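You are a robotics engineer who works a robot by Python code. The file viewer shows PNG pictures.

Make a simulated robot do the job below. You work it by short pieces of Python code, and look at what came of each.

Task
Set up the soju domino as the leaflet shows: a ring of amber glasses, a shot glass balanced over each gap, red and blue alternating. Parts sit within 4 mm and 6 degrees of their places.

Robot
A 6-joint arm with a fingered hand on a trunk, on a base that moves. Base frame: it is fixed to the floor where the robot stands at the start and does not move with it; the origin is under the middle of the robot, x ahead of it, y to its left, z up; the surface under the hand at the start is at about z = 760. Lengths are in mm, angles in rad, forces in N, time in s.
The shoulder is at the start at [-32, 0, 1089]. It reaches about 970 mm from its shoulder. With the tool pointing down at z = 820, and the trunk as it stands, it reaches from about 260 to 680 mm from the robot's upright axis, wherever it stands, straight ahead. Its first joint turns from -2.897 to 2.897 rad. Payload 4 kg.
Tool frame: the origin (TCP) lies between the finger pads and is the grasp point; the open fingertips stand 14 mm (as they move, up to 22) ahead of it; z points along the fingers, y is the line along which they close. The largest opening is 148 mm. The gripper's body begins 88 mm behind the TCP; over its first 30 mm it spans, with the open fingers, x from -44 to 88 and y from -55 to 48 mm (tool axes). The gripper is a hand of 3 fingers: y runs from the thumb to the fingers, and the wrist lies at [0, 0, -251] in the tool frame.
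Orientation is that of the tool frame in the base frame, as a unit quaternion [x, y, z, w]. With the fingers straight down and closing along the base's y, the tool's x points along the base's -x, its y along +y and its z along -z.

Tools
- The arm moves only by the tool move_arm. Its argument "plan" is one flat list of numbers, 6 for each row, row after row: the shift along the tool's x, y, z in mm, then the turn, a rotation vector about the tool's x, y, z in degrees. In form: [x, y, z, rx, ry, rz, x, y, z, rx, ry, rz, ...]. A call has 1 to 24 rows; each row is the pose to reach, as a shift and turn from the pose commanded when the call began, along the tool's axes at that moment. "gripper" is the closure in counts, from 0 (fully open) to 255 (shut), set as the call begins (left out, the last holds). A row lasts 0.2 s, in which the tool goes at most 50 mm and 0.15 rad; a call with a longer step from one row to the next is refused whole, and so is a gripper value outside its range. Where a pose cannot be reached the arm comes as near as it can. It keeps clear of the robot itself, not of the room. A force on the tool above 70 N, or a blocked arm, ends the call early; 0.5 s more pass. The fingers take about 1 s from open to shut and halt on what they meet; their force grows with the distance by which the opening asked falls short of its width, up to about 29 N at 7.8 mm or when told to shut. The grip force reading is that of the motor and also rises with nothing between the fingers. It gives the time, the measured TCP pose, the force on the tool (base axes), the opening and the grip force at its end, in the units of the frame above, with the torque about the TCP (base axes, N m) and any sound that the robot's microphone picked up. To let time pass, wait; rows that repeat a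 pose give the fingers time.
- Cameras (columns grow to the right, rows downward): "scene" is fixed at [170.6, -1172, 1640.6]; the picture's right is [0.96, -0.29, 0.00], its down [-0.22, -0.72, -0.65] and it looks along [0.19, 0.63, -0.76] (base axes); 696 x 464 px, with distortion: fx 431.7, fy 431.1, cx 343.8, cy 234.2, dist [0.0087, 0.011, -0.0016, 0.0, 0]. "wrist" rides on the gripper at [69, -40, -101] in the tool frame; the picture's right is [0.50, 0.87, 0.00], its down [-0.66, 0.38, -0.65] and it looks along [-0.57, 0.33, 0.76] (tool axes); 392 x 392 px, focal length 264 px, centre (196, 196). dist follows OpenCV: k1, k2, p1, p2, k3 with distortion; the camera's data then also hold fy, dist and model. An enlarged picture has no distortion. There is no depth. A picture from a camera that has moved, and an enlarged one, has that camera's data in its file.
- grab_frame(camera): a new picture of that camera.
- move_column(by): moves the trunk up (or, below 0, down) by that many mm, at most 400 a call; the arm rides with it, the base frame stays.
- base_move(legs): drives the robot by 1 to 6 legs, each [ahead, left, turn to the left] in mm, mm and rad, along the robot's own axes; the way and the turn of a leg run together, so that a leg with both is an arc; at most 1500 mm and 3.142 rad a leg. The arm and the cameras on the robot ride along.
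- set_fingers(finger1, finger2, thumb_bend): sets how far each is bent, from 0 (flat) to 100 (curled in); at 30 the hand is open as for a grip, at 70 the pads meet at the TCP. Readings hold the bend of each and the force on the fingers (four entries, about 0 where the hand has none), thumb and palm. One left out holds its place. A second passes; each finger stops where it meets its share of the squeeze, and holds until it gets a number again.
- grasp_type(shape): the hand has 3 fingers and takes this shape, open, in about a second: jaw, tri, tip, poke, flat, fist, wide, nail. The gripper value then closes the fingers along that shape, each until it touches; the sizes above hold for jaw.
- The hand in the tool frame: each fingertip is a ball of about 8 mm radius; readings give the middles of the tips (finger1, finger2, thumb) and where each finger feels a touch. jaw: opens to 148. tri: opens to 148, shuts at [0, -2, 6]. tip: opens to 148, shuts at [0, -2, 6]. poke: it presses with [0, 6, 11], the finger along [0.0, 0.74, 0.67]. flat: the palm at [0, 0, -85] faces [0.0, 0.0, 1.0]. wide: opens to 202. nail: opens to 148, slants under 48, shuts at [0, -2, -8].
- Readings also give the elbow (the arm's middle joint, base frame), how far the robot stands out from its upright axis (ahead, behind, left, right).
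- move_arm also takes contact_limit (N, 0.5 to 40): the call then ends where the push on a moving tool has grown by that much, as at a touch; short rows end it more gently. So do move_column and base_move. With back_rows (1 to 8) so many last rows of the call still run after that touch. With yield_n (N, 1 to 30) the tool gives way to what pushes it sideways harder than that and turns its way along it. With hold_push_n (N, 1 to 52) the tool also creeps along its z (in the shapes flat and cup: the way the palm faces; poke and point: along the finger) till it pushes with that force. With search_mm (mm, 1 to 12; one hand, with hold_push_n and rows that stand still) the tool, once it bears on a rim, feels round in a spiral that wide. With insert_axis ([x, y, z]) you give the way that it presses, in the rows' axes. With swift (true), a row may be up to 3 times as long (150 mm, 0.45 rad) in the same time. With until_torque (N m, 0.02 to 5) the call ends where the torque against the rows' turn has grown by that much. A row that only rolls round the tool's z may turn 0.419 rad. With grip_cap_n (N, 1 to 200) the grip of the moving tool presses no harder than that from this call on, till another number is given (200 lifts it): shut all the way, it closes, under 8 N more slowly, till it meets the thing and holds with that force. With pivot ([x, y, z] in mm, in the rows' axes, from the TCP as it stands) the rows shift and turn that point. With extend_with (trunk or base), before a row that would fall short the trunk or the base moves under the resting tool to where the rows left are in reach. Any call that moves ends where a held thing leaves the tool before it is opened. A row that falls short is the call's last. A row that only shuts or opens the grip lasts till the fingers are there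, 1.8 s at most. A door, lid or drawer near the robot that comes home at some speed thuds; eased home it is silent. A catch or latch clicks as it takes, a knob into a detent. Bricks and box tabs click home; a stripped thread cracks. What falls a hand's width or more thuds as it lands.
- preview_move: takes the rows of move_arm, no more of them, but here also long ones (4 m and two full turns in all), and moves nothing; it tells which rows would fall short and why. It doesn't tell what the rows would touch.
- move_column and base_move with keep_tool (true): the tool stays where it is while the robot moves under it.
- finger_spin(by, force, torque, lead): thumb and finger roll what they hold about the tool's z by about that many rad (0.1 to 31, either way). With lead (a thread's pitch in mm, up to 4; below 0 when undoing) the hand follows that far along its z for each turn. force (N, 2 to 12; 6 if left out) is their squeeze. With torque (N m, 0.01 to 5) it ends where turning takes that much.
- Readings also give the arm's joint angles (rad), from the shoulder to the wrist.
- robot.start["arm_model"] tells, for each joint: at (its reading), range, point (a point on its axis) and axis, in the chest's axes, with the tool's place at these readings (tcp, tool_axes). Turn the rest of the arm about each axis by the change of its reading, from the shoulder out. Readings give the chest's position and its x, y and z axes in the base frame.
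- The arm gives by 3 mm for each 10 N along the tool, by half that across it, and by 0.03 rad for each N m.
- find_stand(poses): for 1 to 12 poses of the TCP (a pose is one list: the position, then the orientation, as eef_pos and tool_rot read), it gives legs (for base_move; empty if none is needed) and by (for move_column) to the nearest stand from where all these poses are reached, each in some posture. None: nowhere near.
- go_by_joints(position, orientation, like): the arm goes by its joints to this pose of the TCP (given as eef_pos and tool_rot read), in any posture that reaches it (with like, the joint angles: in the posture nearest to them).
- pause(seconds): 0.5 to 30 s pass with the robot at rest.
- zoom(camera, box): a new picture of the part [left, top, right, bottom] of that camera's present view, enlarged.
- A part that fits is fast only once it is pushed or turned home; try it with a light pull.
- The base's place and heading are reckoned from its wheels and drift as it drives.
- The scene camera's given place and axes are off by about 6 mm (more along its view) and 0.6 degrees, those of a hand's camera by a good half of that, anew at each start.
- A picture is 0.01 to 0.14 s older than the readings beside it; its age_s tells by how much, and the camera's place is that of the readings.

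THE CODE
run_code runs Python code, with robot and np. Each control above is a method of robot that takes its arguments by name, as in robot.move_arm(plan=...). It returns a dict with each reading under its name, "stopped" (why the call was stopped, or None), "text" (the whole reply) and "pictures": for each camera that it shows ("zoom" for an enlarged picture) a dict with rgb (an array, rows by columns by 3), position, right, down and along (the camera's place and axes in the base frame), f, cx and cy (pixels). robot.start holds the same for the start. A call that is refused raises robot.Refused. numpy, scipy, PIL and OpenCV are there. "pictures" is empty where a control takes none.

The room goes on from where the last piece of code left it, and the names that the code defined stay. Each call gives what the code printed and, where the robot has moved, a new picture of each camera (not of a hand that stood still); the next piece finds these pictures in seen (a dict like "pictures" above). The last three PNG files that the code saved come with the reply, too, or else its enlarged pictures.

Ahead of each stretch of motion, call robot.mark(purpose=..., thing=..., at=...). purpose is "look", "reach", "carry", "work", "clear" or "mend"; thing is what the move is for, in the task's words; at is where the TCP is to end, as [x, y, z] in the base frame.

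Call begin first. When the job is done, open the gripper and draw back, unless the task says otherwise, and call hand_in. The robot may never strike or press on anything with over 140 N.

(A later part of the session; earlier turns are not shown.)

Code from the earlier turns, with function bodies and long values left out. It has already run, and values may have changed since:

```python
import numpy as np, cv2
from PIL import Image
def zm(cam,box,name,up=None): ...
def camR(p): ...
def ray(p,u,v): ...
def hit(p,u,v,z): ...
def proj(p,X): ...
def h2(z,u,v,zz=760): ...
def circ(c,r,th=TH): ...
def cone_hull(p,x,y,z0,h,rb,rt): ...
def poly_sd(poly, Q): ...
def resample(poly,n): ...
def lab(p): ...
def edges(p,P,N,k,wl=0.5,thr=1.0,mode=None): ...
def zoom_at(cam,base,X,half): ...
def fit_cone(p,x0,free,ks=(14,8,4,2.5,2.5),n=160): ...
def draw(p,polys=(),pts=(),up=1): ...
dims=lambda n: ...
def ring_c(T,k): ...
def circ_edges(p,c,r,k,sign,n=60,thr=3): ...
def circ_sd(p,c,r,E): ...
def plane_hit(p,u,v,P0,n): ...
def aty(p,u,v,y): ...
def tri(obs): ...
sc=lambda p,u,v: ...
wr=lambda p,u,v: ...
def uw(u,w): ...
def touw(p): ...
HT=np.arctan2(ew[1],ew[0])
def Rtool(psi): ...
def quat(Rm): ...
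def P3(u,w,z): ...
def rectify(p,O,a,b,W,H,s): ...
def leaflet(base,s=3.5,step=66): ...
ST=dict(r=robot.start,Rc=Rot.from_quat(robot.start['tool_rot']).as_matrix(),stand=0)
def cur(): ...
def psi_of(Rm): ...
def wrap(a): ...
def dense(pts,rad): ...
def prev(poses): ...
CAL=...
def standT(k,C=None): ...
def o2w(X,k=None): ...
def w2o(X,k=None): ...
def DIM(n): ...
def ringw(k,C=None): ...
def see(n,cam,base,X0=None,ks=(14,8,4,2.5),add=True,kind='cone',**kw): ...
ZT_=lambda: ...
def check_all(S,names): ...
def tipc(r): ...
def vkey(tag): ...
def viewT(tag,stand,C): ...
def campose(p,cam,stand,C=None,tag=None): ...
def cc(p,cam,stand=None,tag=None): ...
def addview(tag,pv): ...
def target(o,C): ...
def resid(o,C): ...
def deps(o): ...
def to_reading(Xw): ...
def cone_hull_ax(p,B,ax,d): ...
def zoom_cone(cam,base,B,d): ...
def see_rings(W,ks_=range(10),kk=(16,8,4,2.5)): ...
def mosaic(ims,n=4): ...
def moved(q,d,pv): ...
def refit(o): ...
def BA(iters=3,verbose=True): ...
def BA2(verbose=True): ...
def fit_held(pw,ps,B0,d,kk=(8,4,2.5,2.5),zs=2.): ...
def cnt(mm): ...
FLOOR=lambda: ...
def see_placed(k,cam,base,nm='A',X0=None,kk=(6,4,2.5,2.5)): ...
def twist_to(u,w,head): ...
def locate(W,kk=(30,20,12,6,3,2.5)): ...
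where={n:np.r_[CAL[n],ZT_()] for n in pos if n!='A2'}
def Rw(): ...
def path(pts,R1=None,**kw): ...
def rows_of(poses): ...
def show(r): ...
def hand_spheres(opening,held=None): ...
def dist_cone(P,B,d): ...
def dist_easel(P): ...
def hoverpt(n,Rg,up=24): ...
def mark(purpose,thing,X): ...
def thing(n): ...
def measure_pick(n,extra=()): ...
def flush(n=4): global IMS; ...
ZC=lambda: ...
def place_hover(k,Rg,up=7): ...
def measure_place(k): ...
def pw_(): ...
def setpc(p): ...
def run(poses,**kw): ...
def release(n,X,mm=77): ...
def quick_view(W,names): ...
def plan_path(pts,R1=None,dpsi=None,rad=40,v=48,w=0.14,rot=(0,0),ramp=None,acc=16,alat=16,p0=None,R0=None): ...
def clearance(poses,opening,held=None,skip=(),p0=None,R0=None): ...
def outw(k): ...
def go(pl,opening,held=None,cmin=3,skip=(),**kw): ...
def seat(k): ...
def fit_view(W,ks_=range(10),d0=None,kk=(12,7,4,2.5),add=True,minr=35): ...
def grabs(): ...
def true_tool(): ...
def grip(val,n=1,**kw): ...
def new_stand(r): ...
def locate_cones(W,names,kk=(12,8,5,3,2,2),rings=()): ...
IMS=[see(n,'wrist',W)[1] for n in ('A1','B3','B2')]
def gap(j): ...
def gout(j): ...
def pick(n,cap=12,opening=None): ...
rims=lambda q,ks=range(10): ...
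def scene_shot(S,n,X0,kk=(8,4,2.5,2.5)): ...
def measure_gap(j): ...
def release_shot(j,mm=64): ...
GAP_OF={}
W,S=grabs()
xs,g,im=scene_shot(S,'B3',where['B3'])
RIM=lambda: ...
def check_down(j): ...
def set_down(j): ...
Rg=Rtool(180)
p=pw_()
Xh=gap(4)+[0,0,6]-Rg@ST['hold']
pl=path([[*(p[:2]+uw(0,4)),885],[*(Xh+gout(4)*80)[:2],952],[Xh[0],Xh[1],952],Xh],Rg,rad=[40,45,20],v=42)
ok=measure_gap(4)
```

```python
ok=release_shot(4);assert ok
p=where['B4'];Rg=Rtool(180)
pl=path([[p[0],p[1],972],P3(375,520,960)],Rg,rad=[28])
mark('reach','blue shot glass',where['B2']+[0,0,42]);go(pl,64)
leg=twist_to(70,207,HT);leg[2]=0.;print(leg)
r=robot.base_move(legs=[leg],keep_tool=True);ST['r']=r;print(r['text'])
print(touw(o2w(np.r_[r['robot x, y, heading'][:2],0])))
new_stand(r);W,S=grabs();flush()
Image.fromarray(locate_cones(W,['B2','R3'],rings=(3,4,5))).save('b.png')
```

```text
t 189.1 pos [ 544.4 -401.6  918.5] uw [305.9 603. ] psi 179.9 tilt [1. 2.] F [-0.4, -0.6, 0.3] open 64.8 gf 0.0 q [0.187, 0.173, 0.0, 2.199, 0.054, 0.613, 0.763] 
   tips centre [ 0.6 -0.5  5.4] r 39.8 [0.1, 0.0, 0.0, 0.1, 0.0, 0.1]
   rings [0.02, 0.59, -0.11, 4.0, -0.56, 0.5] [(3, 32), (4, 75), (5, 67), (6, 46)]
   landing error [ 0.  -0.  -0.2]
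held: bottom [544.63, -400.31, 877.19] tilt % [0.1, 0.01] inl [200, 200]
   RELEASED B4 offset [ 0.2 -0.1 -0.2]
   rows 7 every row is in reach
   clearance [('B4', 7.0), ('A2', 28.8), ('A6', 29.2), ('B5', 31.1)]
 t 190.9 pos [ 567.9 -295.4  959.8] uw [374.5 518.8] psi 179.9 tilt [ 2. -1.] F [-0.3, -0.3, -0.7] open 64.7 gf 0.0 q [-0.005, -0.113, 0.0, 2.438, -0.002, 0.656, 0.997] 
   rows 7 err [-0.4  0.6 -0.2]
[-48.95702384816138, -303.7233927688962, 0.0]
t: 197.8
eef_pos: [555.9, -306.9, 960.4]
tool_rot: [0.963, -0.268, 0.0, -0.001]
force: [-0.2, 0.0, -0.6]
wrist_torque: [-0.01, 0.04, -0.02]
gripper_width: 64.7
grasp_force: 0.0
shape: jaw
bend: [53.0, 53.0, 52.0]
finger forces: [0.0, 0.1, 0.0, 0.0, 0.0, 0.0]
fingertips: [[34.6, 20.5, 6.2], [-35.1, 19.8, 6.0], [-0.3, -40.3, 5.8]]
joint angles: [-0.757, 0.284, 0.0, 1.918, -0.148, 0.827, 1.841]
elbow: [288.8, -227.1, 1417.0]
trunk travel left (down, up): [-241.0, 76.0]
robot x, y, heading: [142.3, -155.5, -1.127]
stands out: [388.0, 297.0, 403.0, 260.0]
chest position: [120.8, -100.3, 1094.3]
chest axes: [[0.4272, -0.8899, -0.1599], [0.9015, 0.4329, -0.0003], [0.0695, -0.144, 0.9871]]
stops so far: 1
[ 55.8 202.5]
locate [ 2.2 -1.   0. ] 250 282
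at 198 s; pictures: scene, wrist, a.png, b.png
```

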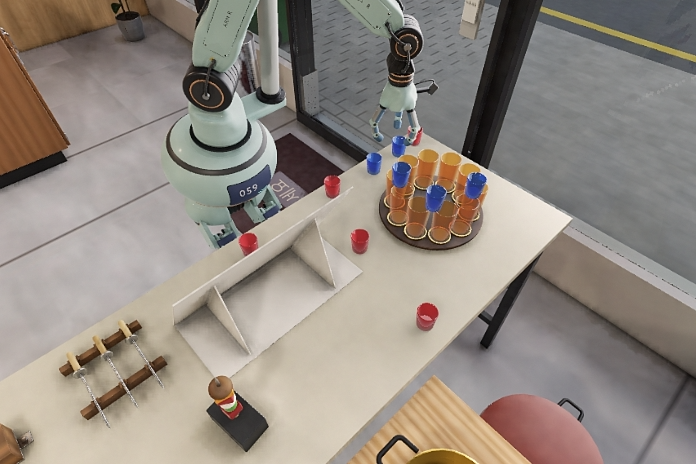

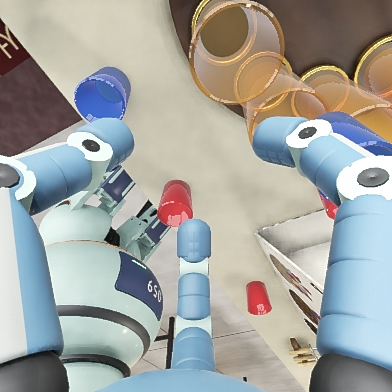

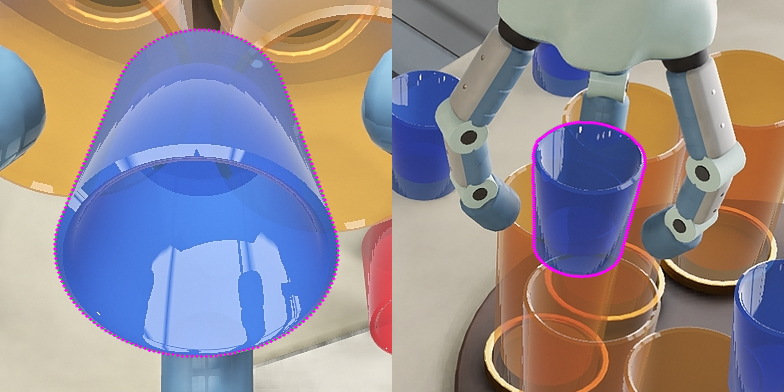

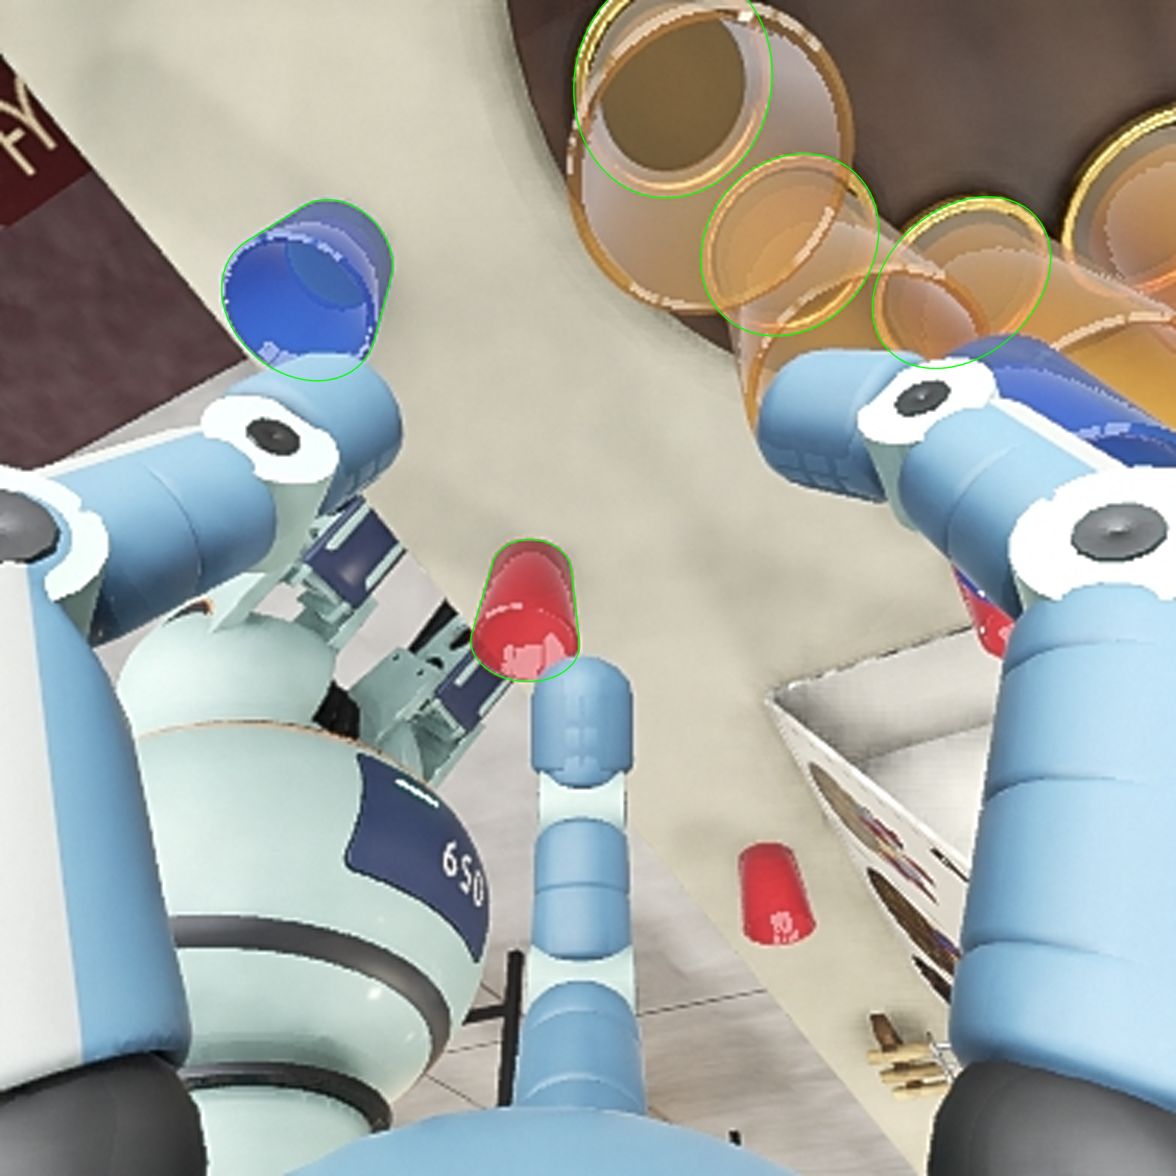

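```python
for n in ('B2','R3','R4'): see(n,'wrist',W)
fit_view(W);SD=BA2();ST['pc']=None
for n in ('B1','B2','R1','R2','R3','R4','R5'): where[n]=np.r_[CAL[n],ZT_()]
print('base',touw(o2w(np.r_[ST['r']['robot x, y, heading'][:2],0])))
Rg=Rtool(180);Xh=hoverpt('B2',Rg)
pl=path([[Xh[0],Xh[1],915],Xh],Rg,rad=[45])
mark('reach','blue shot glass',Xh-[0,0,33]);go(pl,64)
ok=measure_pick('B2');print(ok);assert ok
pick('B2',cap=8)
p=pw_();Xh=gap(2)+[0,0,6]-Rg@ST['hold']
pl=path([[p[0],p[1],952],[Xh[0],Xh[1],952],Xh],Rg,rad=[60,20],v=42)
mark('carry','blue shot glass',Xh-[0,0,6]);go(pl,47,'B2',5)
ok=measure_gap(2);print(ok)
if ok: print(set_down(2))
flush(3)
```

```text
B2 wrist fit [ 543.4 -208.6  760.3] d [-0.4 -0.2 -0.1] inl 132
R3 wrist fit [ 394.1 -272.1  760.1] d [-0.5 -0.4 -0.3] inl 140
R4 wrist fit [ 132.2 -424.9  761.1] d [ 1.  -0.5  0.6] inl 154
   rings [0.62, 0.01, -0.06, 1.01, -3.09, 2.3] [(3, 53), (4, 48), (5, 30), (6, 20)]
scene [0.063, -0.351, -0.206, -4.527, -2.84, -3.079] +- [0.04, 0.06, 0.05, 1.4, 1.84, 2.06]
wrist [-0.033, -0.095, 0.034, 1.514, -1.14, -0.4] +- [0.04, 0.05, 0.05, 0.33, 1.67, 1.92]
zt [760.31] +- [2.54]
sA [1.005] +- [0.0]
sS [1.005] +- [0.0]
tray [641.003, -419.998, 6.416, 16.614, 103.56] +- [0.51, 0.57, 0.07, 0.14, 0.08]
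st1 [2.408, 7.115, 1.004] +- [0.49, 0.51, 0.06]
st2 [3.686, 13.646, 1.102] +- [0.68, 0.83, 0.07]
st3 [3.981, 6.635, 1.068] +- [1.24, 1.36, 0.16]
rms [0.26, 0.43, 0.23] []
base [ 57.9 204.3]
   rows 7 every row is in reach
   clearance [('B2', 15.4), ('A4', 23.5), ('B4', 49.7), ('B1', 57.4)]
 t 199.5 pos [ 541.7 -209.3  834.8] uw [389.8 430.1] psi 179.9 tilt [-1.  4.] F [-0.2, 0.2, 0.0] open 64.8 gf 0.2 q [-0.915, 0.476, 0.0, 2.129, -0.29, 0.456, 2.161] 
   rows 7 err [-1.9 -0.9 -0.4]
   mount [  68.6  -41.3 -101.3]
   B2 scene d [-0.1 -0.1] 148 wrist d [ 0.4 -0.2  0.9] 160
   landing error [-1.3  0.5 -0.2]
   view [0.01, -0.01, -0.0, -0.28, 0.19, -0.7] glass [ 544.  -208.2  760.5] hand off [-1.4  0.5]
True
   clearance [('A4', 23.3), ('B1', 46.6), ('A3', 59.7), ('A2', 65.3)]
 t 200.4 pos [ 544.  -208.9  802.5] uw [392.  430.8] psi 179.9 tilt [1. 2.] F [0.0, -0.2, 0.9] open 64.8 gf 0.2 q [-0.904, 0.557, 0.0, 2.119, -0.337, 0.386, 2.203] 
   rows 3 err [ 0.6 -0.7  0.1]
 t 202.3 pos [ 544.2 -208.9  802.6] uw [392.1 430.9] psi 180.0 tilt [1. 2.] F [0.1, 0.1, 0.4] open 40.7 gf 8.0 q [-0.904, 0.557, 0.0, 2.121, -0.339, 0.384, 2.204] 
   tips centre [-0.2  0.5  6.1] r 28.4 [6.5, 6.4, 0.0, 0.0, 6.7, 0.1]
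   hold by tips [-0.2  0.5 41.9] by camera [-0.4  0.6 41.9] 137
   rows 11 every row is in reach
   clearance [('A3', 7.7), ('A4', 8.1), ('A7', 43.0), ('A2', 44.3)]
 t 205.0 pos [ 631.1 -322.6  926.6] uw [418.7 571.5] psi 179.9 tilt [1. 2.] F [0.6, -0.5, -0.8] open 40.1 gf 7.8 q [-0.756, 0.497, 0.0, 1.665, -0.141, 0.867, 1.833] 
   rows 11 err [ 0.4 -0.8  1.5]
   rings [-0.01, -0.01, -0.06, -0.06, 1.14, -0.52] [(2, 51), (3, 43), (4, 6), (5, 1), (6, 43)]
   landing error [1. 0. 1.]
held: bottom [630.99, -322.19, 883.96] tilt % [-0.23, -0.5] inl [153, 157]
   vs expected [ 0.  -0.2 -0.3] OFFSET [ 1.  -0.1  6.7] height by arm 7.024336801530012
True
 t 206.6 pos [ 629.  -322.7  918.9] uw [416.8 570.6] psi 179.9 tilt [1. 2.] F [0.4, 0.6, 1.2] open 40.2 gf 8.0 q [-0.752, 0.504, 0.0, 1.676, -0.143, 0.848, 1.831] STOP stopped in row 4: the force on the tool changed by as much as was asked; the commanded pos
   rows 4 err [-1.8 -1.   0.9]
   rings [-0.01, -0.01, 0.01, 0.02, -0.45, -0.15] [(2, 48), (3, 43), (4, 6), (5, 1), (6, 48)]
   landing error [0. 0. 0.]
held: bottom [629.18, -322.16, 877.46] tilt % [-0.37, 0.15] inl [178, 157]
   DOWN two-view [-0.8 -0.   0.2] scene at rim height [-0.8 -0.4] 127 F [0.4, 0.6, 1.2]
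True
at 207 s; pictures: scene, wrist, a.png
```

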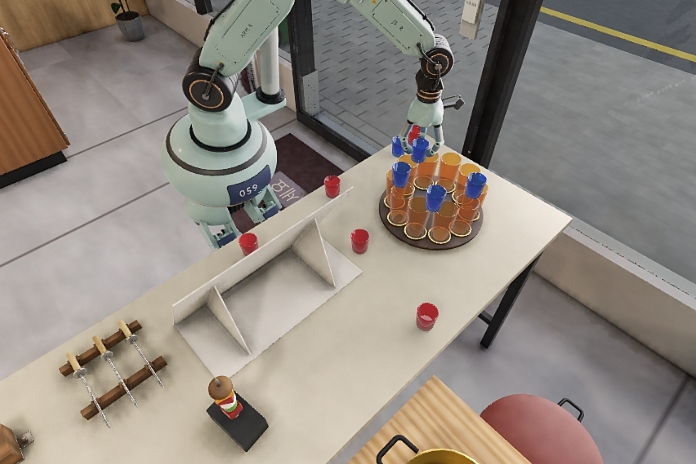

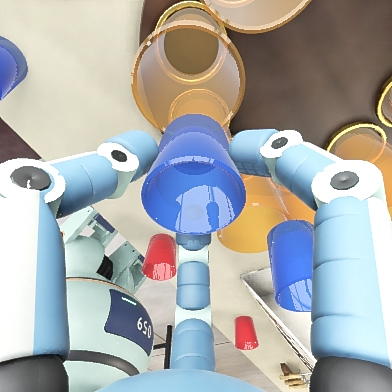

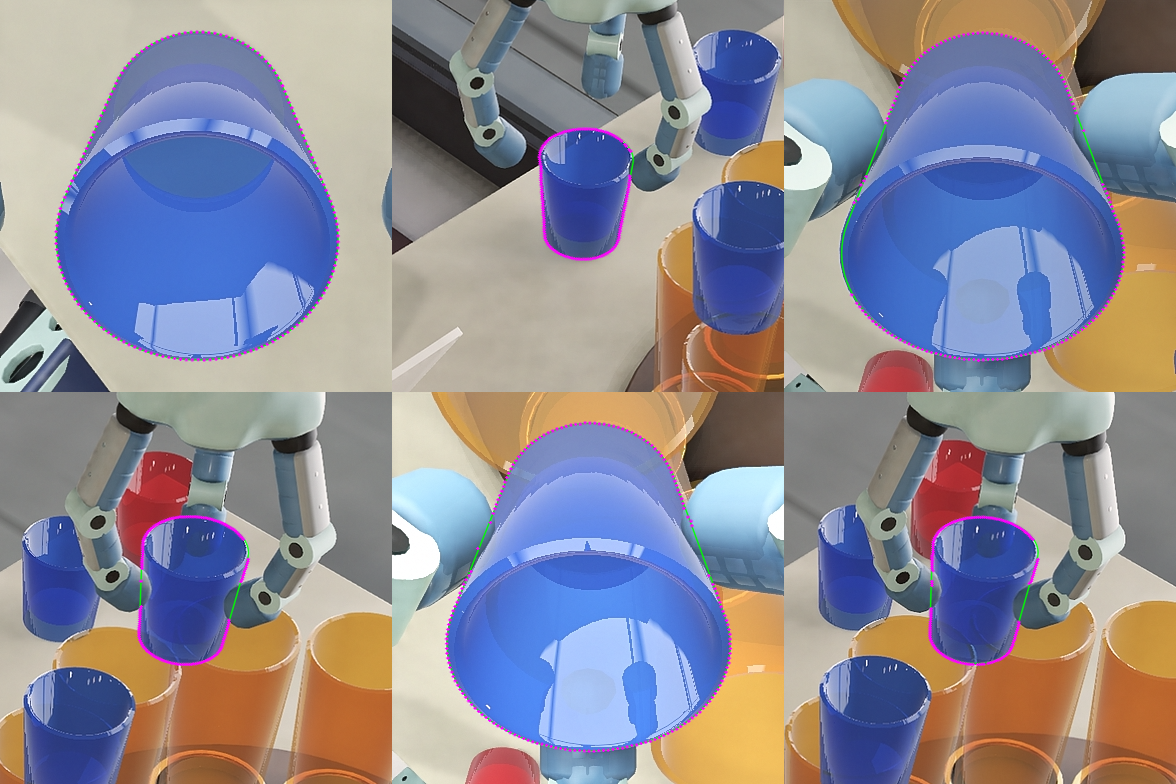

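```python
ok=release_shot(2);assert ok
p=where['B2'];Rg=Rtool(200);Xh=hoverpt('B1',Rg)
pl=path([[p[0],p[1],972],[*(Xh[:2]+uw(-12,20)),945],Xh+[0,0,35],Xh],Rg,rad=[28,50,25],rot=(45,35))
mark('reach','blue shot glass',Xh-[0,0,33]);go(pl,64)
ok=measure_pick('B1');print(ok);assert ok
pick('B1',cap=8)
p=pw_();Xh=gap(0)+[0,0,6]-Rg@ST['hold']
pl=path([[p[0],p[1],925],P3(512,560,955),[Xh[0],Xh[1],952],Xh],Rg,rad=[60,50,20],v=42)
mark('carry','blue shot glass',Xh-[0,0,6]);go(pl,47,'B1',5)
ok=measure_gap(0);print(ok)
if ok: print(set_down(0))
flush(4)
```

```text
t 207.7 pos [ 629.  -322.7  918.6] uw [416.8 570.6] psi 180.0 tilt [1. 2.] F [0.2, 0.3, 0.2] open 63.8 gf 0.1 q [-0.752, 0.504, 0.0, 1.676, -0.145, 0.848, 1.833] 
   tips centre [-1.3  0.2  6.1] r 40.1 [0.0, 0.0, 0.0, 0.0, 0.0, 0.0]
   rings [0.03, -0.0, -0.0, 0.08, -0.64, -0.01] [(2, 48), (3, 44), (4, 25), (5, 1), (6, 38)]
   landing error [ 0.  -0.1 -0.3]
held: bottom [629.23, -322.17, 877.54] tilt % [0.08, 0.11] inl [200, 186]
   RELEASED B2 offset [-0.8 -0.   0.3]
   rows 11 every row is in reach
   clearance [('B2', 7.3), ('B1', 15.4), ('A3', 29.6), ('A4', 29.8)]
 t 210.2 pos [ 647.  -151.9  835.8] uw [509.6 426.2] psi -160.2 tilt [-0. -2.] F [0.1, 0.0, -0.3] open 63.4 gf 0.1 q [-1.063, 0.651, 0.0, 1.777, -0.236, 0.648, 1.888] 
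   rows 11 err [-0.7 -0.4  0.6]
   mount [  69.   -40.2 -100.6]
   B1 scene d [0. 0.] 139 wrist d [ 1.  -0.1  0.2] 160
   landing error [-1.1  0.   0.7]
   view [0.01, 0.03, -0.01, -0.89, 0.13, -0.13] glass [ 648.  -151.2  760.4] hand off [-1.1  0. ]
True
   clearance [('R1', 29.3), ('A3', 88.3), ('B2', 97.8), ('A4', 106.8)]
 t 211.3 pos [ 648.3 -152.3  801.1] uw [510.6 427.1] psi -160.2 tilt [ 2. -2.] F [0.3, -1.1, 0.4] open 63.4 gf 0.1 q [-1.052, 0.726, 0.0, 1.761, -0.255, 0.586, 1.902] 
   rows 3 err [ 0.9 -0.8 -1.2]
 t 212.8 pos [ 648.4 -152.3  801.1] uw [510.7 427.1] psi -160.2 tilt [ 2. -2.] F [0.5, 0.8, -0.9] open 39.7 gf 8.1 q [-1.052, 0.726, 0.0, 1.763, -0.257, 0.586, 1.902] 
   tips centre [ 0.2 -0.2  5.9] r 27.8 [5.9, 7.3, 0.0, 0.0, 7.4, 0.0]
   hold by tips [ 0.2 -0.2 41.9] by camera [-0.6 -0.5 40.4] 123
   rows 13 every row is in reach
   clearance [('A1', 6.6), ('A7', 6.6), ('B2', 26.9), ('R1', 29.7)]
 t 216.0 pos [ 733.  -379.6  924.6] uw [484.1 668.1] psi -160.2 tilt [ 2. -2.] F [0.6, 0.6, 0.1] open 40.1 gf 8.3 q [-0.726, 0.794, 0.0, 1.094, -0.119, 1.134, 1.412] 
   rows 13 err [1.8 0.4 0.9]
   rings [-0.08, -0.05, -0.01, 0.78, 0.67, 1.08] [(0, 51), (1, 54), (2, 33), (3, 5), (4, 9), (5, 9), (6, 22), (7, 41), (8, 1), (9, 30)]
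   landing error [2.1 0.3 0.2]
held: bottom [733.09, -378.91, 884.38] tilt % [-0.57, 1.66] inl [178, 157]
   vs expected [0.2 0.2 0.9] OFFSET [2.4 0.4 7.1] height by arm 6.524336801530012
True
 t 217.6 pos [ 729.9 -381.1  918.1] uw [480.7 668.1] psi -160.2 tilt [ 2. -0.] F [0.7, 0.5, 0.1] open 38.7 gf 8.2 q [-0.723, 0.794, 0.0, 1.112, -0.119, 1.115, 1.41] STOP stopped in row 4: the force on the tool changed by as much as was asked; the commanded pos
   rows 4 err [-1.4 -1.2  2.8]
   rings [-0.05, 0.02, 0.05, 0.29, 0.89, 1.05] [(0, 51), (1, 51), (2, 35), (3, 8), (4, 11), (5, 11), (6, 26), (7, 37), (8, 2), (9, 35)]
   landing error [0. 0. 0.]
held: bottom [730.35, -379.17, 877.35] tilt % [-0.4, 0.52] inl [178, 155]
   DOWN two-view [-0.3  0.1  0.1] scene at rim height [-0.5  0.1] 119 F [0.7, 0.5, 0.1]
True
at 218 s; pictures: scene, wrist, a.png
```

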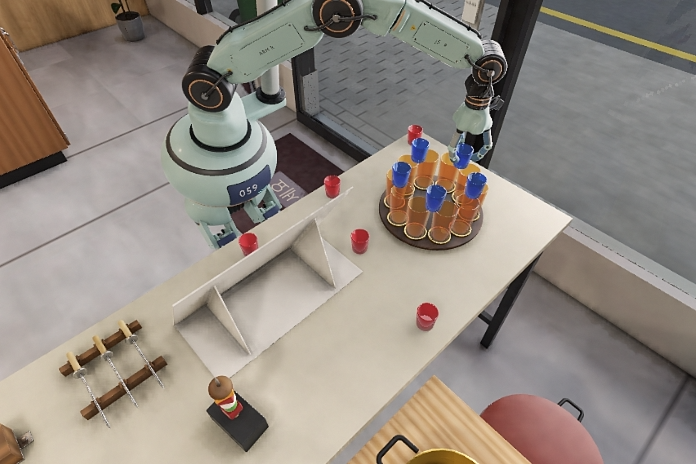

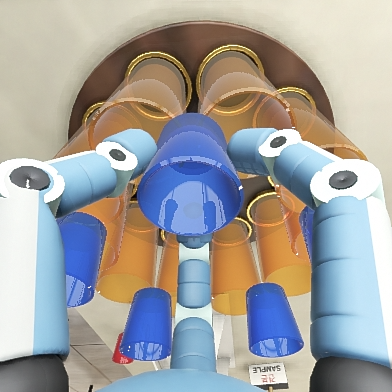

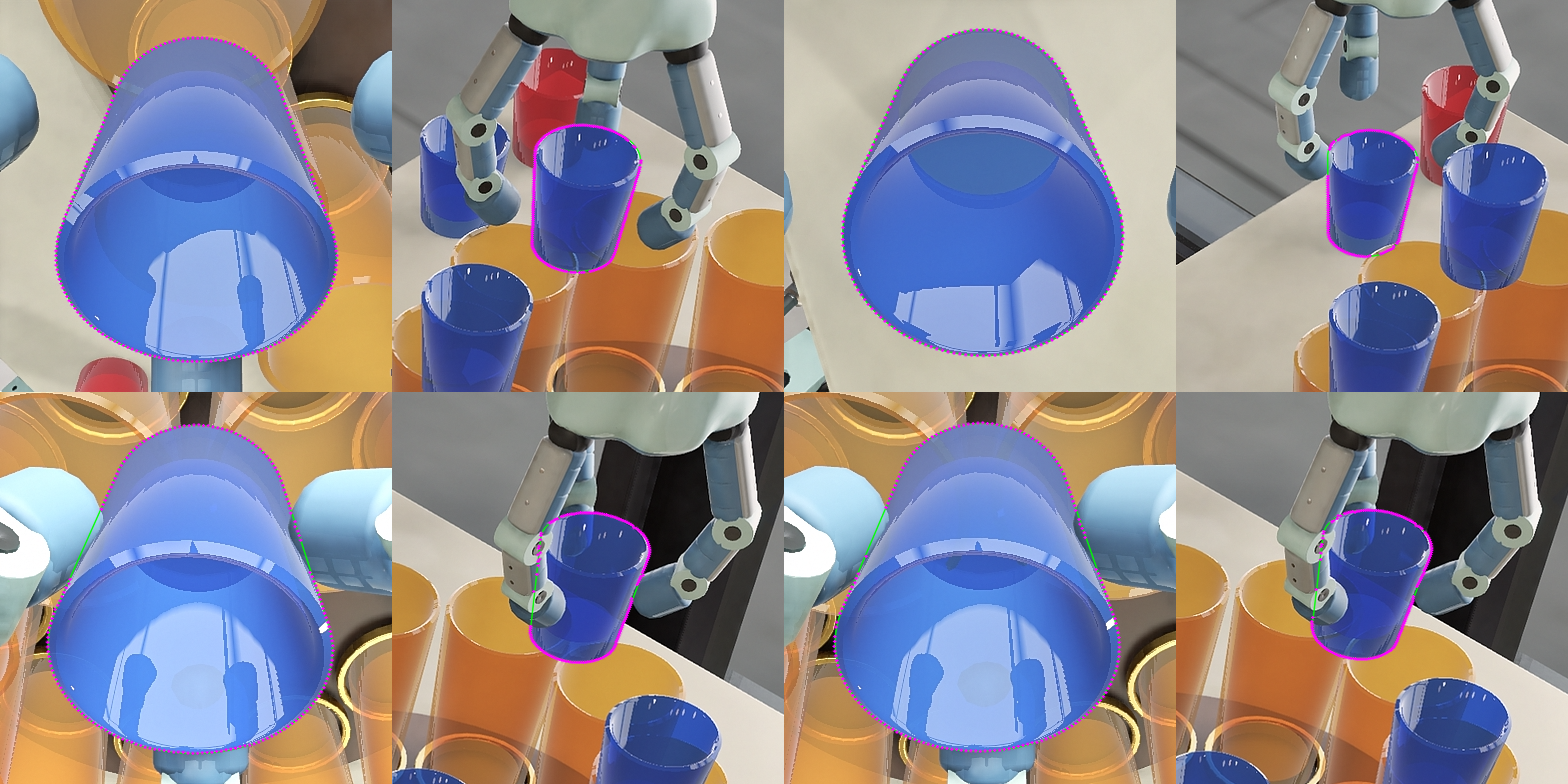

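```python
ok=release_shot(0);assert ok
p=where['B1'];Rg=Rtool(240.4);Xh=hoverpt('R1',Rg)
pl=path([[p[0],p[1],972],P3(550,530,965),[*(Xh[:2]+uw(-5,12)),915],Xh+[0,0,30],Xh],Rg,rad=[28,60,35,20],rot=(45,35))
mark('reach','red shot glass',Xh-[0,0,33]);go(pl,64)
ok=measure_pick('R1');print(ok);assert ok
pick('R1',cap=8)
p=pw_();Xh=gap(1)+[0,0,6]-Rg@ST['hold'];o=gout(1)
pl=path([[p[0],p[1],930],[*(Xh+o*85)[:2],952],[Xh[0],Xh[1],950],Xh],Rg,rad=[60,45,20],v=42)
mark('carry','red shot glass',Xh-[0,0,6]);go(pl,47,'R1',5)
ok=measure_gap(1);print(ok)
if ok: print(set_down(1))
flush(4)
```

```text
t 218.7 pos [ 729.9 -381.1  917.8] uw [480.7 668.1] psi -160.2 tilt [ 2. -0.] F [0.3, 0.0, -0.7] open 62.8 gf 0.0 q [-0.723, 0.794, 0.0, 1.114, -0.119, 1.114, 1.41] 
   tips centre [-0.1 -0.5  5.9] r 39.5 [0.1, 0.0, 0.0, 0.0, 0.1, 0.0]
   rings [-0.07, 0.03, 0.05, 0.38, 0.86, 0.9] [(0, 49), (1, 50), (2, 39), (3, 12), (4, 13), (5, 9), (6, 24), (7, 37), (8, 1), (9, 32)]
   landing error [-0.   0.  -0.4]
held: bottom [730.41, -379.03, 877.35] tilt % [0.12, 0.01] inl [198, 174]
   RELEASED B1 offset [-0.3  0.3  0.1]
   rows 13 every row is in reach
   clearance [('B1', 7.0), ('R1', 15.4), ('A1', 27.7), ('A7', 27.7)]
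 t 221.7 pos [ 716.9 -112.5  835.4] uw [589.7 422.4] psi -119.7 tilt [ 1. -4.] F [-0.1, 0.2, 0.4] open 62.8 gf 0.1 q [-1.138, 0.803, 0.0, 1.475, -0.208, 0.806, 1.215] 
   rows 13 err [-1.6 -1.8  0.2]
   mount [  69.8  -40.5 -100.6]
   R1 scene d [-0.1 -0.2] 143 wrist d [-0.6 -0.   0.5] 159
   landing error [-0.2 -0.5  0.1]
   view [0.01, -0.02, 0.01, 0.53, 0.0, -0.35] glass [ 718.5 -110.3  760.4] hand off [-0.2 -0.6]
True
   clearance [('A3', 112.1), ('B2', 133.3), ('A4', 139.5), ('A7', 143.4)]
 t 222.7 pos [ 718.5 -112.2  802.4] uw [591.3 422.8] psi -119.7 tilt [-1. -2.] F [-0.5, 0.1, 1.0] open 62.8 gf 0.0 q [-1.129, 0.864, 0.0, 1.466, -0.218, 0.754, 1.222] 
   rows 3 err [ 0.  -1.4  0.1]
 t 224.3 pos [ 718.4 -112.1  802.3] uw [591.2 422.6] psi -119.5 tilt [ 1. -2.] F [1.0, 0.6, 0.6] open 38.3 gf 5.5 q [-1.129, 0.864, 0.0, 1.468, -0.218, 0.752, 1.222] 
   tips centre [1.6 1.3 6. ] r 27.5 [4.7, 5.8, 0.1, 0.0, 6.0, 0.0]
   hold by tips [ 1.6  1.3 41.9] by camera [ 0.6  0.1 40.8] 140
   rows 13 every row is in reach
   clearance [('A3', 6.7), ('A7', 7.0), ('B1', 11.7), ('B2', 12.3)]
 t 227.3 pos [ 689.2 -336.6  924.6] uw [464.3 610. ] psi -119.5 tilt [ 1. -2.] F [0.4, 0.2, -1.4] open 38.9 gf 7.9 q [-0.77, 0.639, 0.0, 1.403, -0.136, 0.988, 0.775] 
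   rows 13 err [ 0.1 -2.   0.5]
   rings [0.04, 0.08, -0.09, 0.84, 1.61, -0.33] [(0, 42), (1, 57), (2, 53), (3, 38), (4, 0), (5, 27), (6, 36), (7, 30), (8, 17), (9, 0)]
   landing error [ 1.  -0.5  0.7]
held: bottom [690.92, -335.12, 884.25] tilt % [0.1, -0.87] inl [162, 179]
   vs expected [ 0.2 -0.3  0.2] OFFSET [ 1.3 -0.8  7. ] height by arm 5.32433680153008
True
 t 228.8 pos [ 688.1 -335.4  918.7] uw [463.8 608.4] psi -119.5 tilt [ 1. -2.] F [0.2, 1.0, 0.1] open 39.1 gf 8.0 q [-0.77, 0.644, 0.0, 1.417, -0.14, 0.969, 0.78] STOP stopped in row 4: the force on the tool changed by as much as was asked; the commanded pos
   rows 4 err [-1.  -1.   2.4]
   rings [0.08, 0.1, -0.12, 0.39, 0.82, -0.21] [(0, 41), (1, 58), (2, 52), (3, 40), (4, 3), (5, 25), (6, 35), (7, 31), (8, 18), (9, 1)]
   landing error [0. 0. 0.]
held: bottom [689.75, -333.9, 877.13] tilt % [-0.17, -0.97] inl [147, 180]
   DOWN two-view [ 0.1  0.4 -0.2] scene at rim height [ 0.  -0.1] 143 F [0.2, 1.0, 0.1]
True
at 229 s; pictures: scene, wrist, a.png
```

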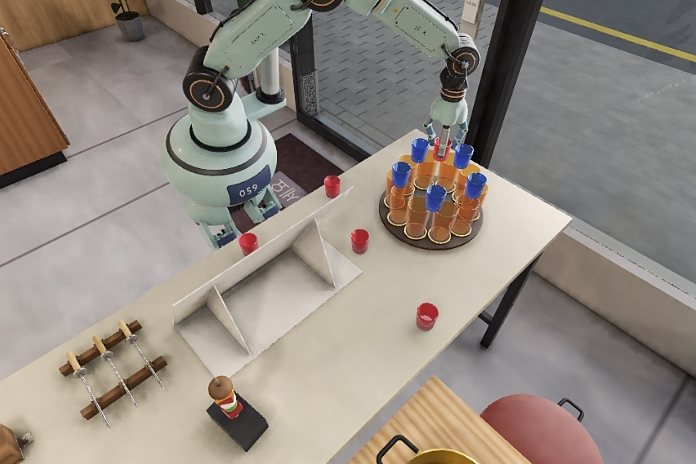

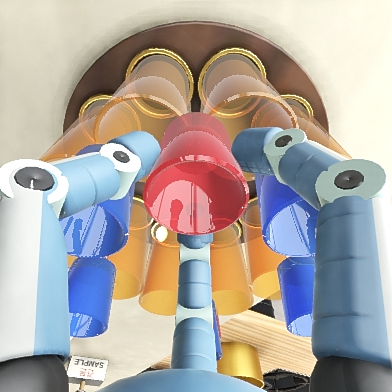

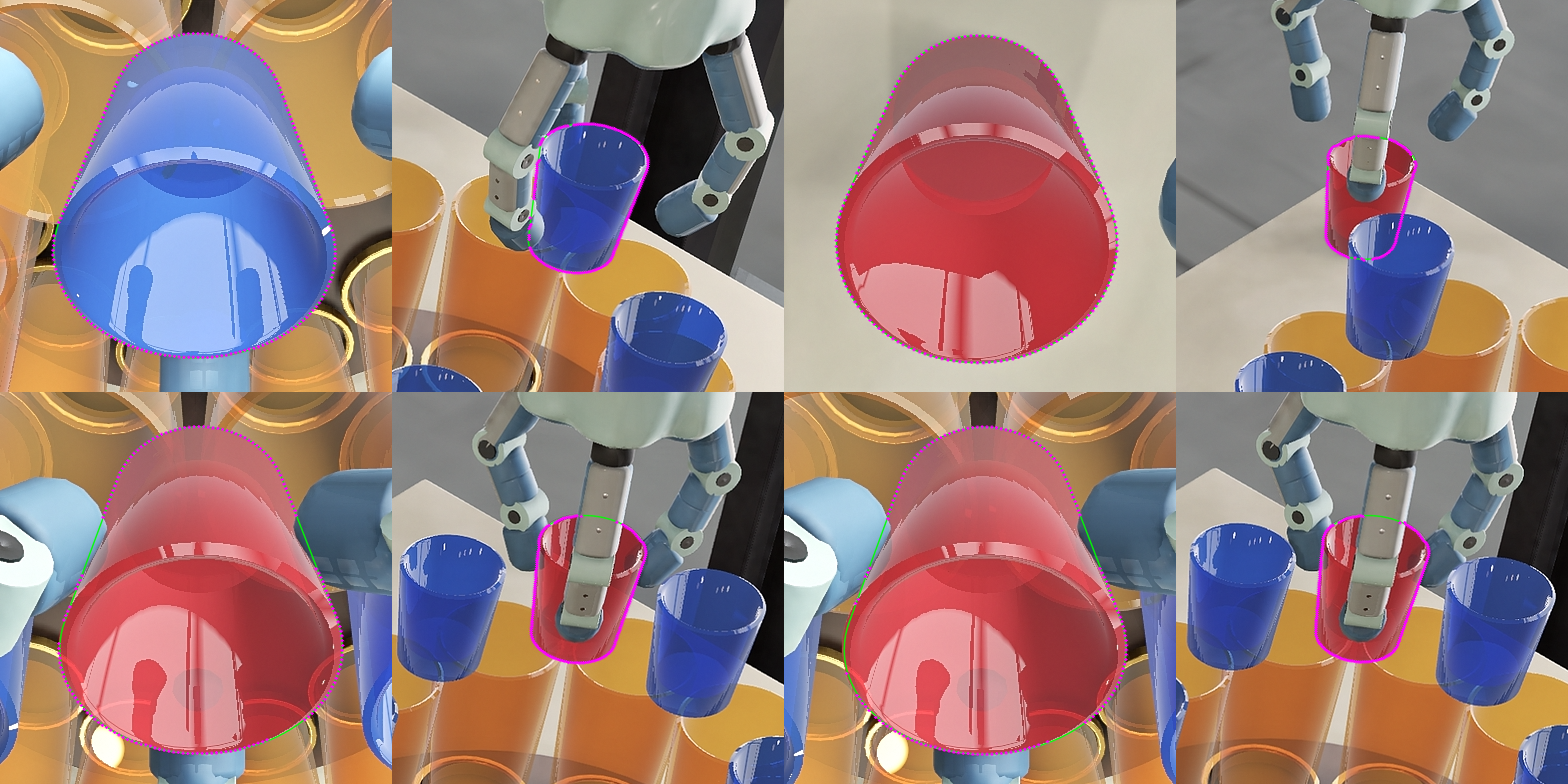

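```python
ok=release_shot(1);assert ok
p=where['R1'];Rg=Rtool(192.4);Xh=hoverpt('R3',Rg)
pl=path([[p[0],p[1],978],P3(340,490,968),[*(Xh[:2]+uw(8,8)),905],Xh+[0,0,30],Xh],Rg,rad=[28,70,35,20],rot=(50,35))
mark('reach','red shot glass',Xh-[0,0,33]);go(pl,64)
ok=measure_pick('R3');print(ok);assert ok
pick('R3',cap=8)
p=pw_();Xh=gap(3)+[0,0,6]-Rg@ST['hold'];o=gout(3)
pl=path([[*(p[:2]+uw(3,3)),880],[*(Xh+o*85)[:2],952],[Xh[0],Xh[1],950],Xh],Rg,rad=[50,40,20],v=42)
mark('carry','red shot glass',Xh-[0,0,6]);go(pl,47,'R3',5)
ok=measure_gap(3);print(ok)
if ok: print(set_down(3))
flush(4)
```

```text
t 230.0 pos [ 688.1 -335.4  918.6] uw [463.8 608.4] psi -119.5 tilt [ 1. -2.] F [0.0, 0.1, 0.9] open 63.2 gf 0.1 q [-0.77, 0.644, 0.0, 1.417, -0.14, 0.969, 0.78] 
   tips centre [0.6 0.5 6.5] r 39.9 [0.0, 0.1, 0.0, 0.0, 0.0, 0.0]
   rings [0.1, 0.12, -0.13, 0.52, 0.69, -0.2] [(0, 41), (1, 57), (2, 54), (3, 40), (4, 2), (5, 21), (6, 33), (7, 30), (8, 20), (9, 1)]
   landing error [-0.  -0.  -0.1]
held: bottom [689.66, -333.89, 877.24] tilt % [0.07, -0.23] inl [186, 167]
   RELEASED R1 offset [ 0.   0.5 -0. ]
   rows 14 every row is in reach
   clearance [('R1', 6.9), ('B2', 11.5), ('B1', 11.6), ('R3', 15.4)]
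 t 233.2 pos [ 394.2 -272.   833. ] uw [229.9 419.9] psi -167.5 tilt [7. 3.] F [-0.1, 0.4, 0.1] open 63.6 gf 0.0 q [-0.602, 0.291, 0.0, 2.508, -0.401, 0.223, 1.761] 
   rows 14 err [-0.1 -0.2 -2.2]
   mount [  69.8  -39.6 -100.3]
   R3 scene d [-0.1 -0.3] 142 wrist d [-0.4 -1.2 -0.3] 160
   landing error [ 1.4  0.4 -2. ]
   view [0.03, -0.01, -0.02, 0.37, 1.02, 0.24] glass [ 394.6 -271.6  760.2] hand off [1.5 0.4]
True
   clearance [('A2', 79.8), ('A4', 94.5), ('B4', 101.0), ('A6', 107.4)]
 t 234.1 pos [ 392.6 -273.4  802.6] uw [227.8 420.4] psi -167.5 tilt [7. 3.] F [0.5, -0.1, 0.3] open 63.6 gf 0.1 q [-0.588, 0.394, 0.0, 2.508, -0.689, 0.134, 2.037] 
   rows 3 err [-2.1 -1.6  0.5]
 t 235.6 pos [ 392.6 -273.4  802.4] uw [227.8 420.4] psi -167.5 tilt [7. 3.] F [0.7, 0.1, 0.5] open 40.8 gf 8.2 q [-0.588, 0.394, 0.0, 2.508, -0.696, 0.133, 2.046] 
   tips centre [2.  1.5 5.3] r 27.6 [7.1, 6.6, 0.0, 0.0, 6.9, 0.1]
   hold by tips [ 2.   1.5 41.9] by camera [ 1.1  1.5 41.9] 125
   rows 11 every row is in reach
   clearance [('A2', 7.7), ('A4', 8.1), ('B2', 12.3), ('B4', 14.1)]
 t 238.3 pos [ 571.5 -348.7  927.4] uw [353.8 567.9] psi -167.5 tilt [4. 1.] F [0.6, 0.7, 0.0] open 39.9 gf 7.8 q [-0.66, 0.393, 0.0, 1.834, -0.136, 0.791, 1.522] 
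   rows 11 err [-2.5 -3.2  2.3]
   rings [-0.21, 0.33, 0.01, 2.78, 2.77, -0.89] [(3, 8), (4, 24), (5, 35), (6, 52), (7, 16)]
   landing error [-1.2 -3.7  1.1]
held: bottom [573.37, -350.78, 884.79] tilt % [1.21, -0.16] inl [180, 134]
   vs expected [-0.2  0.1  0.4] OFFSET [-1.2 -3.5  7.5] height by arm 8.024336801530012
True
 t 239.4 pos [ 573.5 -345.5  919.2] uw [357.  566.1] psi -167.5 tilt [4. 1.] F [0.0, 0.7, 1.5] open 39.9 gf 8.4 q [-0.667, 0.407, 0.0, 1.841, -0.14, 0.771, 1.532] 
   rows 4 err [-0.2  0.6  1.9]
   rings [-0.1, 0.4, -0.17, 2.44, 1.99, -1.62] [(3, 6), (4, 19), (5, 28), (6, 52), (7, 12)]
   landing error [0.5 1.4 1.7]
held: bottom [575.04, -347.18, 877.52] tilt % [1.08, 0.55] inl [155, 133]
   DOWN two-view [0.5 0.1 0.2] scene at rim height [0.9 0.1] 100 F [0.0, 0.7, 1.5]
True
at 239 s; pictures: scene, wrist, a.png
```

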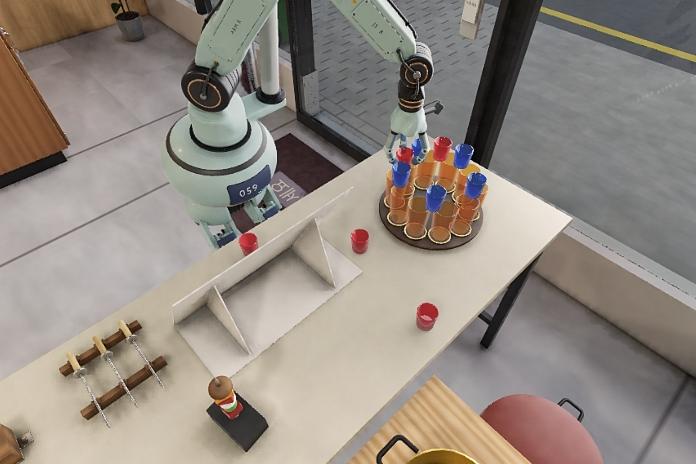

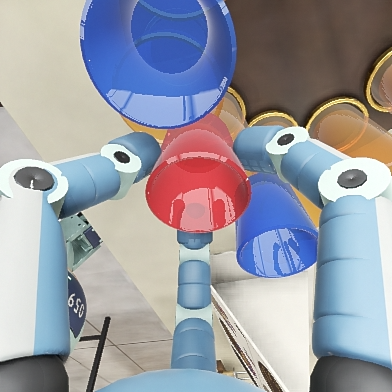

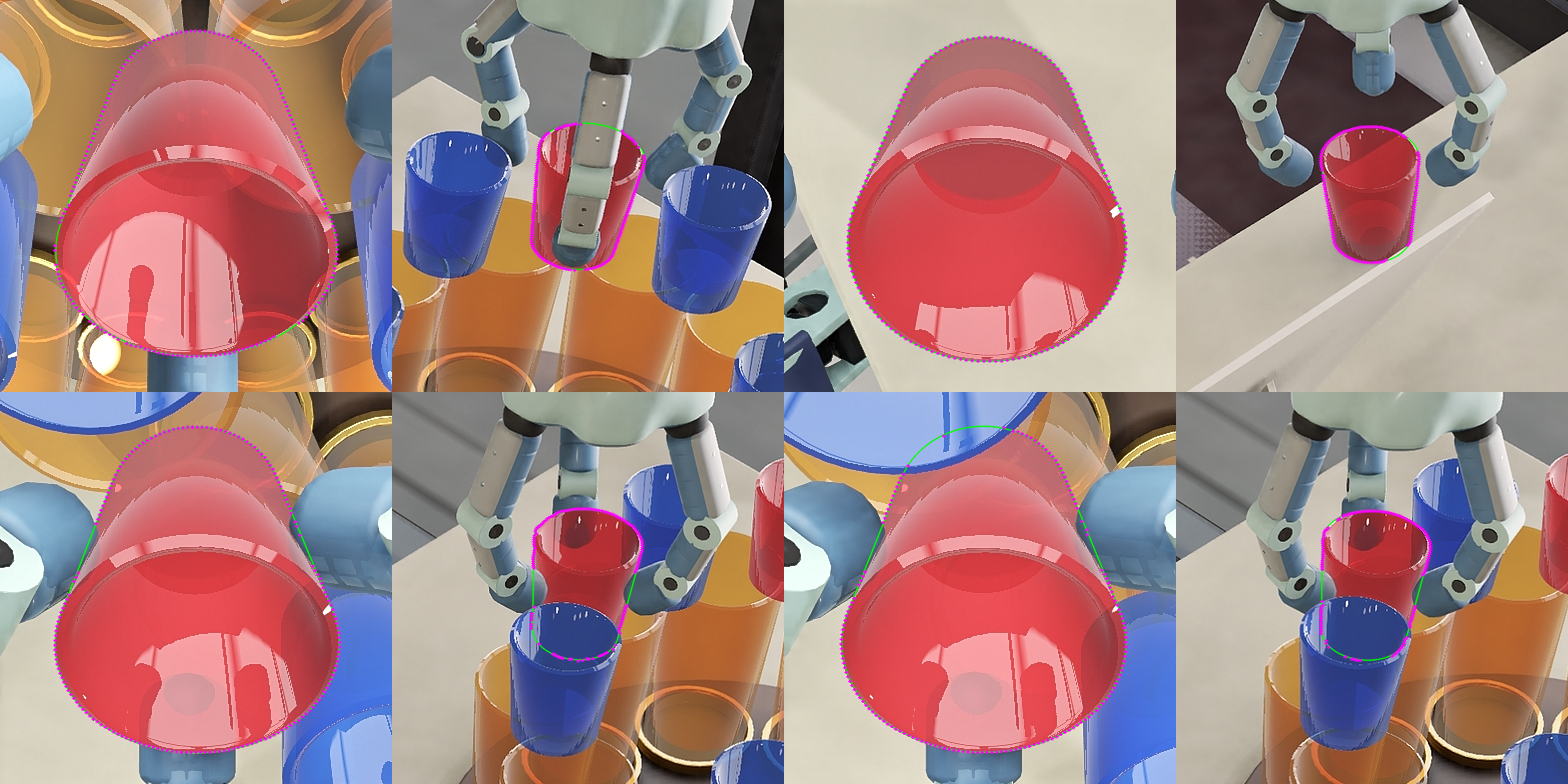

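```python
ok=release_shot(3);assert ok
p=where['R3'];Rg=Rtool(264.4);Xh=hoverpt('R4',Rg)
pl=path([[p[0],p[1],978],P3(200,495,965),P3(40,470,925),[*(Xh[:2]+uw(0,3)),890],Xh],Rg,rad=[28,70,60,25],rot=(50,35))
mark('reach','red shot glass',Xh-[0,0,33]);go(pl,64)
ok=measure_pick('R4');print(ok);assert ok
pick('R4',cap=8)
p=pw_();Xh=gap(5)+[0,0,6]-Rg@ST['hold'];o=gout(5)
pl=path([[*(p[:2]+uw(0,3)),885],P3(50,475,935),P3(190,545,952),[*(Xh+o*72)[:2],952],[Xh[0],Xh[1],950],Xh],Rg,rad=[40,70,60,35,20],v=44)
mark('carry','red shot glass',Xh-[0,0,6]);go(pl,47,'R4',5)
ok=measure_gap(5);print(ok)
if ok: print(set_down(5))
flush(4)
```

```text
t 240.5 pos [ 573.  -345.7  918.1] uw [356.5 566. ] psi -167.5 tilt [4. 1.] F [0.6, 0.7, -1.3] open 65.2 gf 0.0 q [-0.667, 0.408, 0.0, 1.841, -0.14, 0.77, 1.532] 
   tips centre [1.1 0.  5.9] r 39.8 [0.1, 0.0, 0.0, 0.1, 0.1, 0.1]
   rings [-0.17, 0.55, -0.0, 3.41, 2.06, -1.12] [(3, 5), (4, 19), (5, 34), (6, 43)]
   landing error [-0.2 -0.8 -1.3]
held: bottom [575.2, -347.35, 877.39] tilt % [0.09, -0.17] inl [174, 166]
   RELEASED R3 offset [ 0.6 -0.1  0.1]
   rows 17 every row is in reach
   clearance [('R3', 6.1), ('B2', 11.5), ('B4', 13.0), ('R4', 15.4)]
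 t 244.3 pos [ 128.6 -423.7  835. ] uw [-75.4 436.1] psi -95.8 tilt [3. 4.] F [0.6, -0.3, -0.3] open 65.2 gf 0.0 q [0.485, 0.274, 0.0, 2.512, 0.344, 0.229, -1.297] 
   rows 17 err [-2.7  1.  -0.2]
   mount [ 69.7 -38.7 -99.8]
   R4 scene d [ 0.  -0.6] 90 wrist d [-0.2 -0.4 -1. ] 160
   landing error [-0.9  1.6  0. ]
   view [-0.01, -0.0, 0.0, 0.17, 0.28, 0.77] glass [ 131.2 -424.5  760. ] hand off [-0.9  1.7]
True
   clearance [('easel', 26.5), ('skewer', 301.1)]
 t 245.3 pos [ 131.1 -425.9  801.6] uw [-74.1 439.2] psi -95.8 tilt [4. 2.] F [0.5, -0.2, -0.3] open 65.2 gf 0.1 q [0.475, 0.389, 0.0, 2.499, 0.592, 0.134, -1.538] 
   rows 3 err [ 0.1 -1.4 -0.3]
 t 247.0 pos [ 131.2 -426.   801.7] uw [-74.1 439.3] psi -95.8 tilt [4. 2.] F [-0.5, 0.7, 0.5] open 41.8 gf 8.1 q [0.475, 0.389, 0.0, 2.501, 0.593, 0.134, -1.539] 
   tips centre [0.7 1.2 5.7] r 27.5 [5.7, 6.7, 0.0, 0.0, 6.4, 0.1]
   hold by tips [ 0.7  1.2 41.9] by camera [ 0.2  0.4 41.7] 132
   rows 18 every row is in reach
   clearance [('A6', 8.0), ('A9', 8.0), ('B4', 12.3), ('B5', 12.6)]
 t 251.0 pos [ 551.1 -462.9  923.9] uw [284.3 660.8] psi -95.8 tilt [1. 3.] F [-0.1, -0.3, -0.5] open 41.3 gf 8.1 q [-0.443, 0.475, 0.0, 1.66, -0.087, 0.866, 0.017] 
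   rows 18 err [ 0.2 -2.2 -1.1]
   rings [-0.35, -0.2, -0.01, -0.21, 0.69, -3.19] [(5, 14), (6, 25), (7, 38), (8, 56), (9, 30)]
   landing error [ 0.7 -1.   1. ]
held: bottom [552.61, -462.17, 883.47] tilt % [0.9, -2.22] inl [138, 116]
   vs expected [ 0.6 -0.6 -0.8] OFFSET [ 1.3 -1.5  6.2] height by arm 5.224336801529944
True
 t 252.1 pos [ 548.7 -460.7  918.3] uw [283.1 657.8] psi -95.8 tilt [ 3. -1.] F [-0.1, 0.1, 0.2] open 41.4 gf 8.1 q [-0.443, 0.478, 0.0, 1.672, -0.089, 0.846, 0.017] 
   rows 4 err [-1.7 -0.4  0. ]
   rings [-0.27, -0.27, 0.0, -0.36, 1.28, -2.72] [(5, 14), (6, 23), (7, 36), (8, 57), (9, 32)]
   landing error [ 0.1 -0.1  1.1]
held: bottom [551.7, -460.92, 877.39] tilt % [0.28, -1.12] inl [135, 137]
   DOWN two-view [ 0.4 -0.2  0.1] scene at rim height [ 0.8 -0.5] 111 F [-0.1, 0.1, 0.2]
True
at 252 s; pictures: scene, wrist, a.png
```

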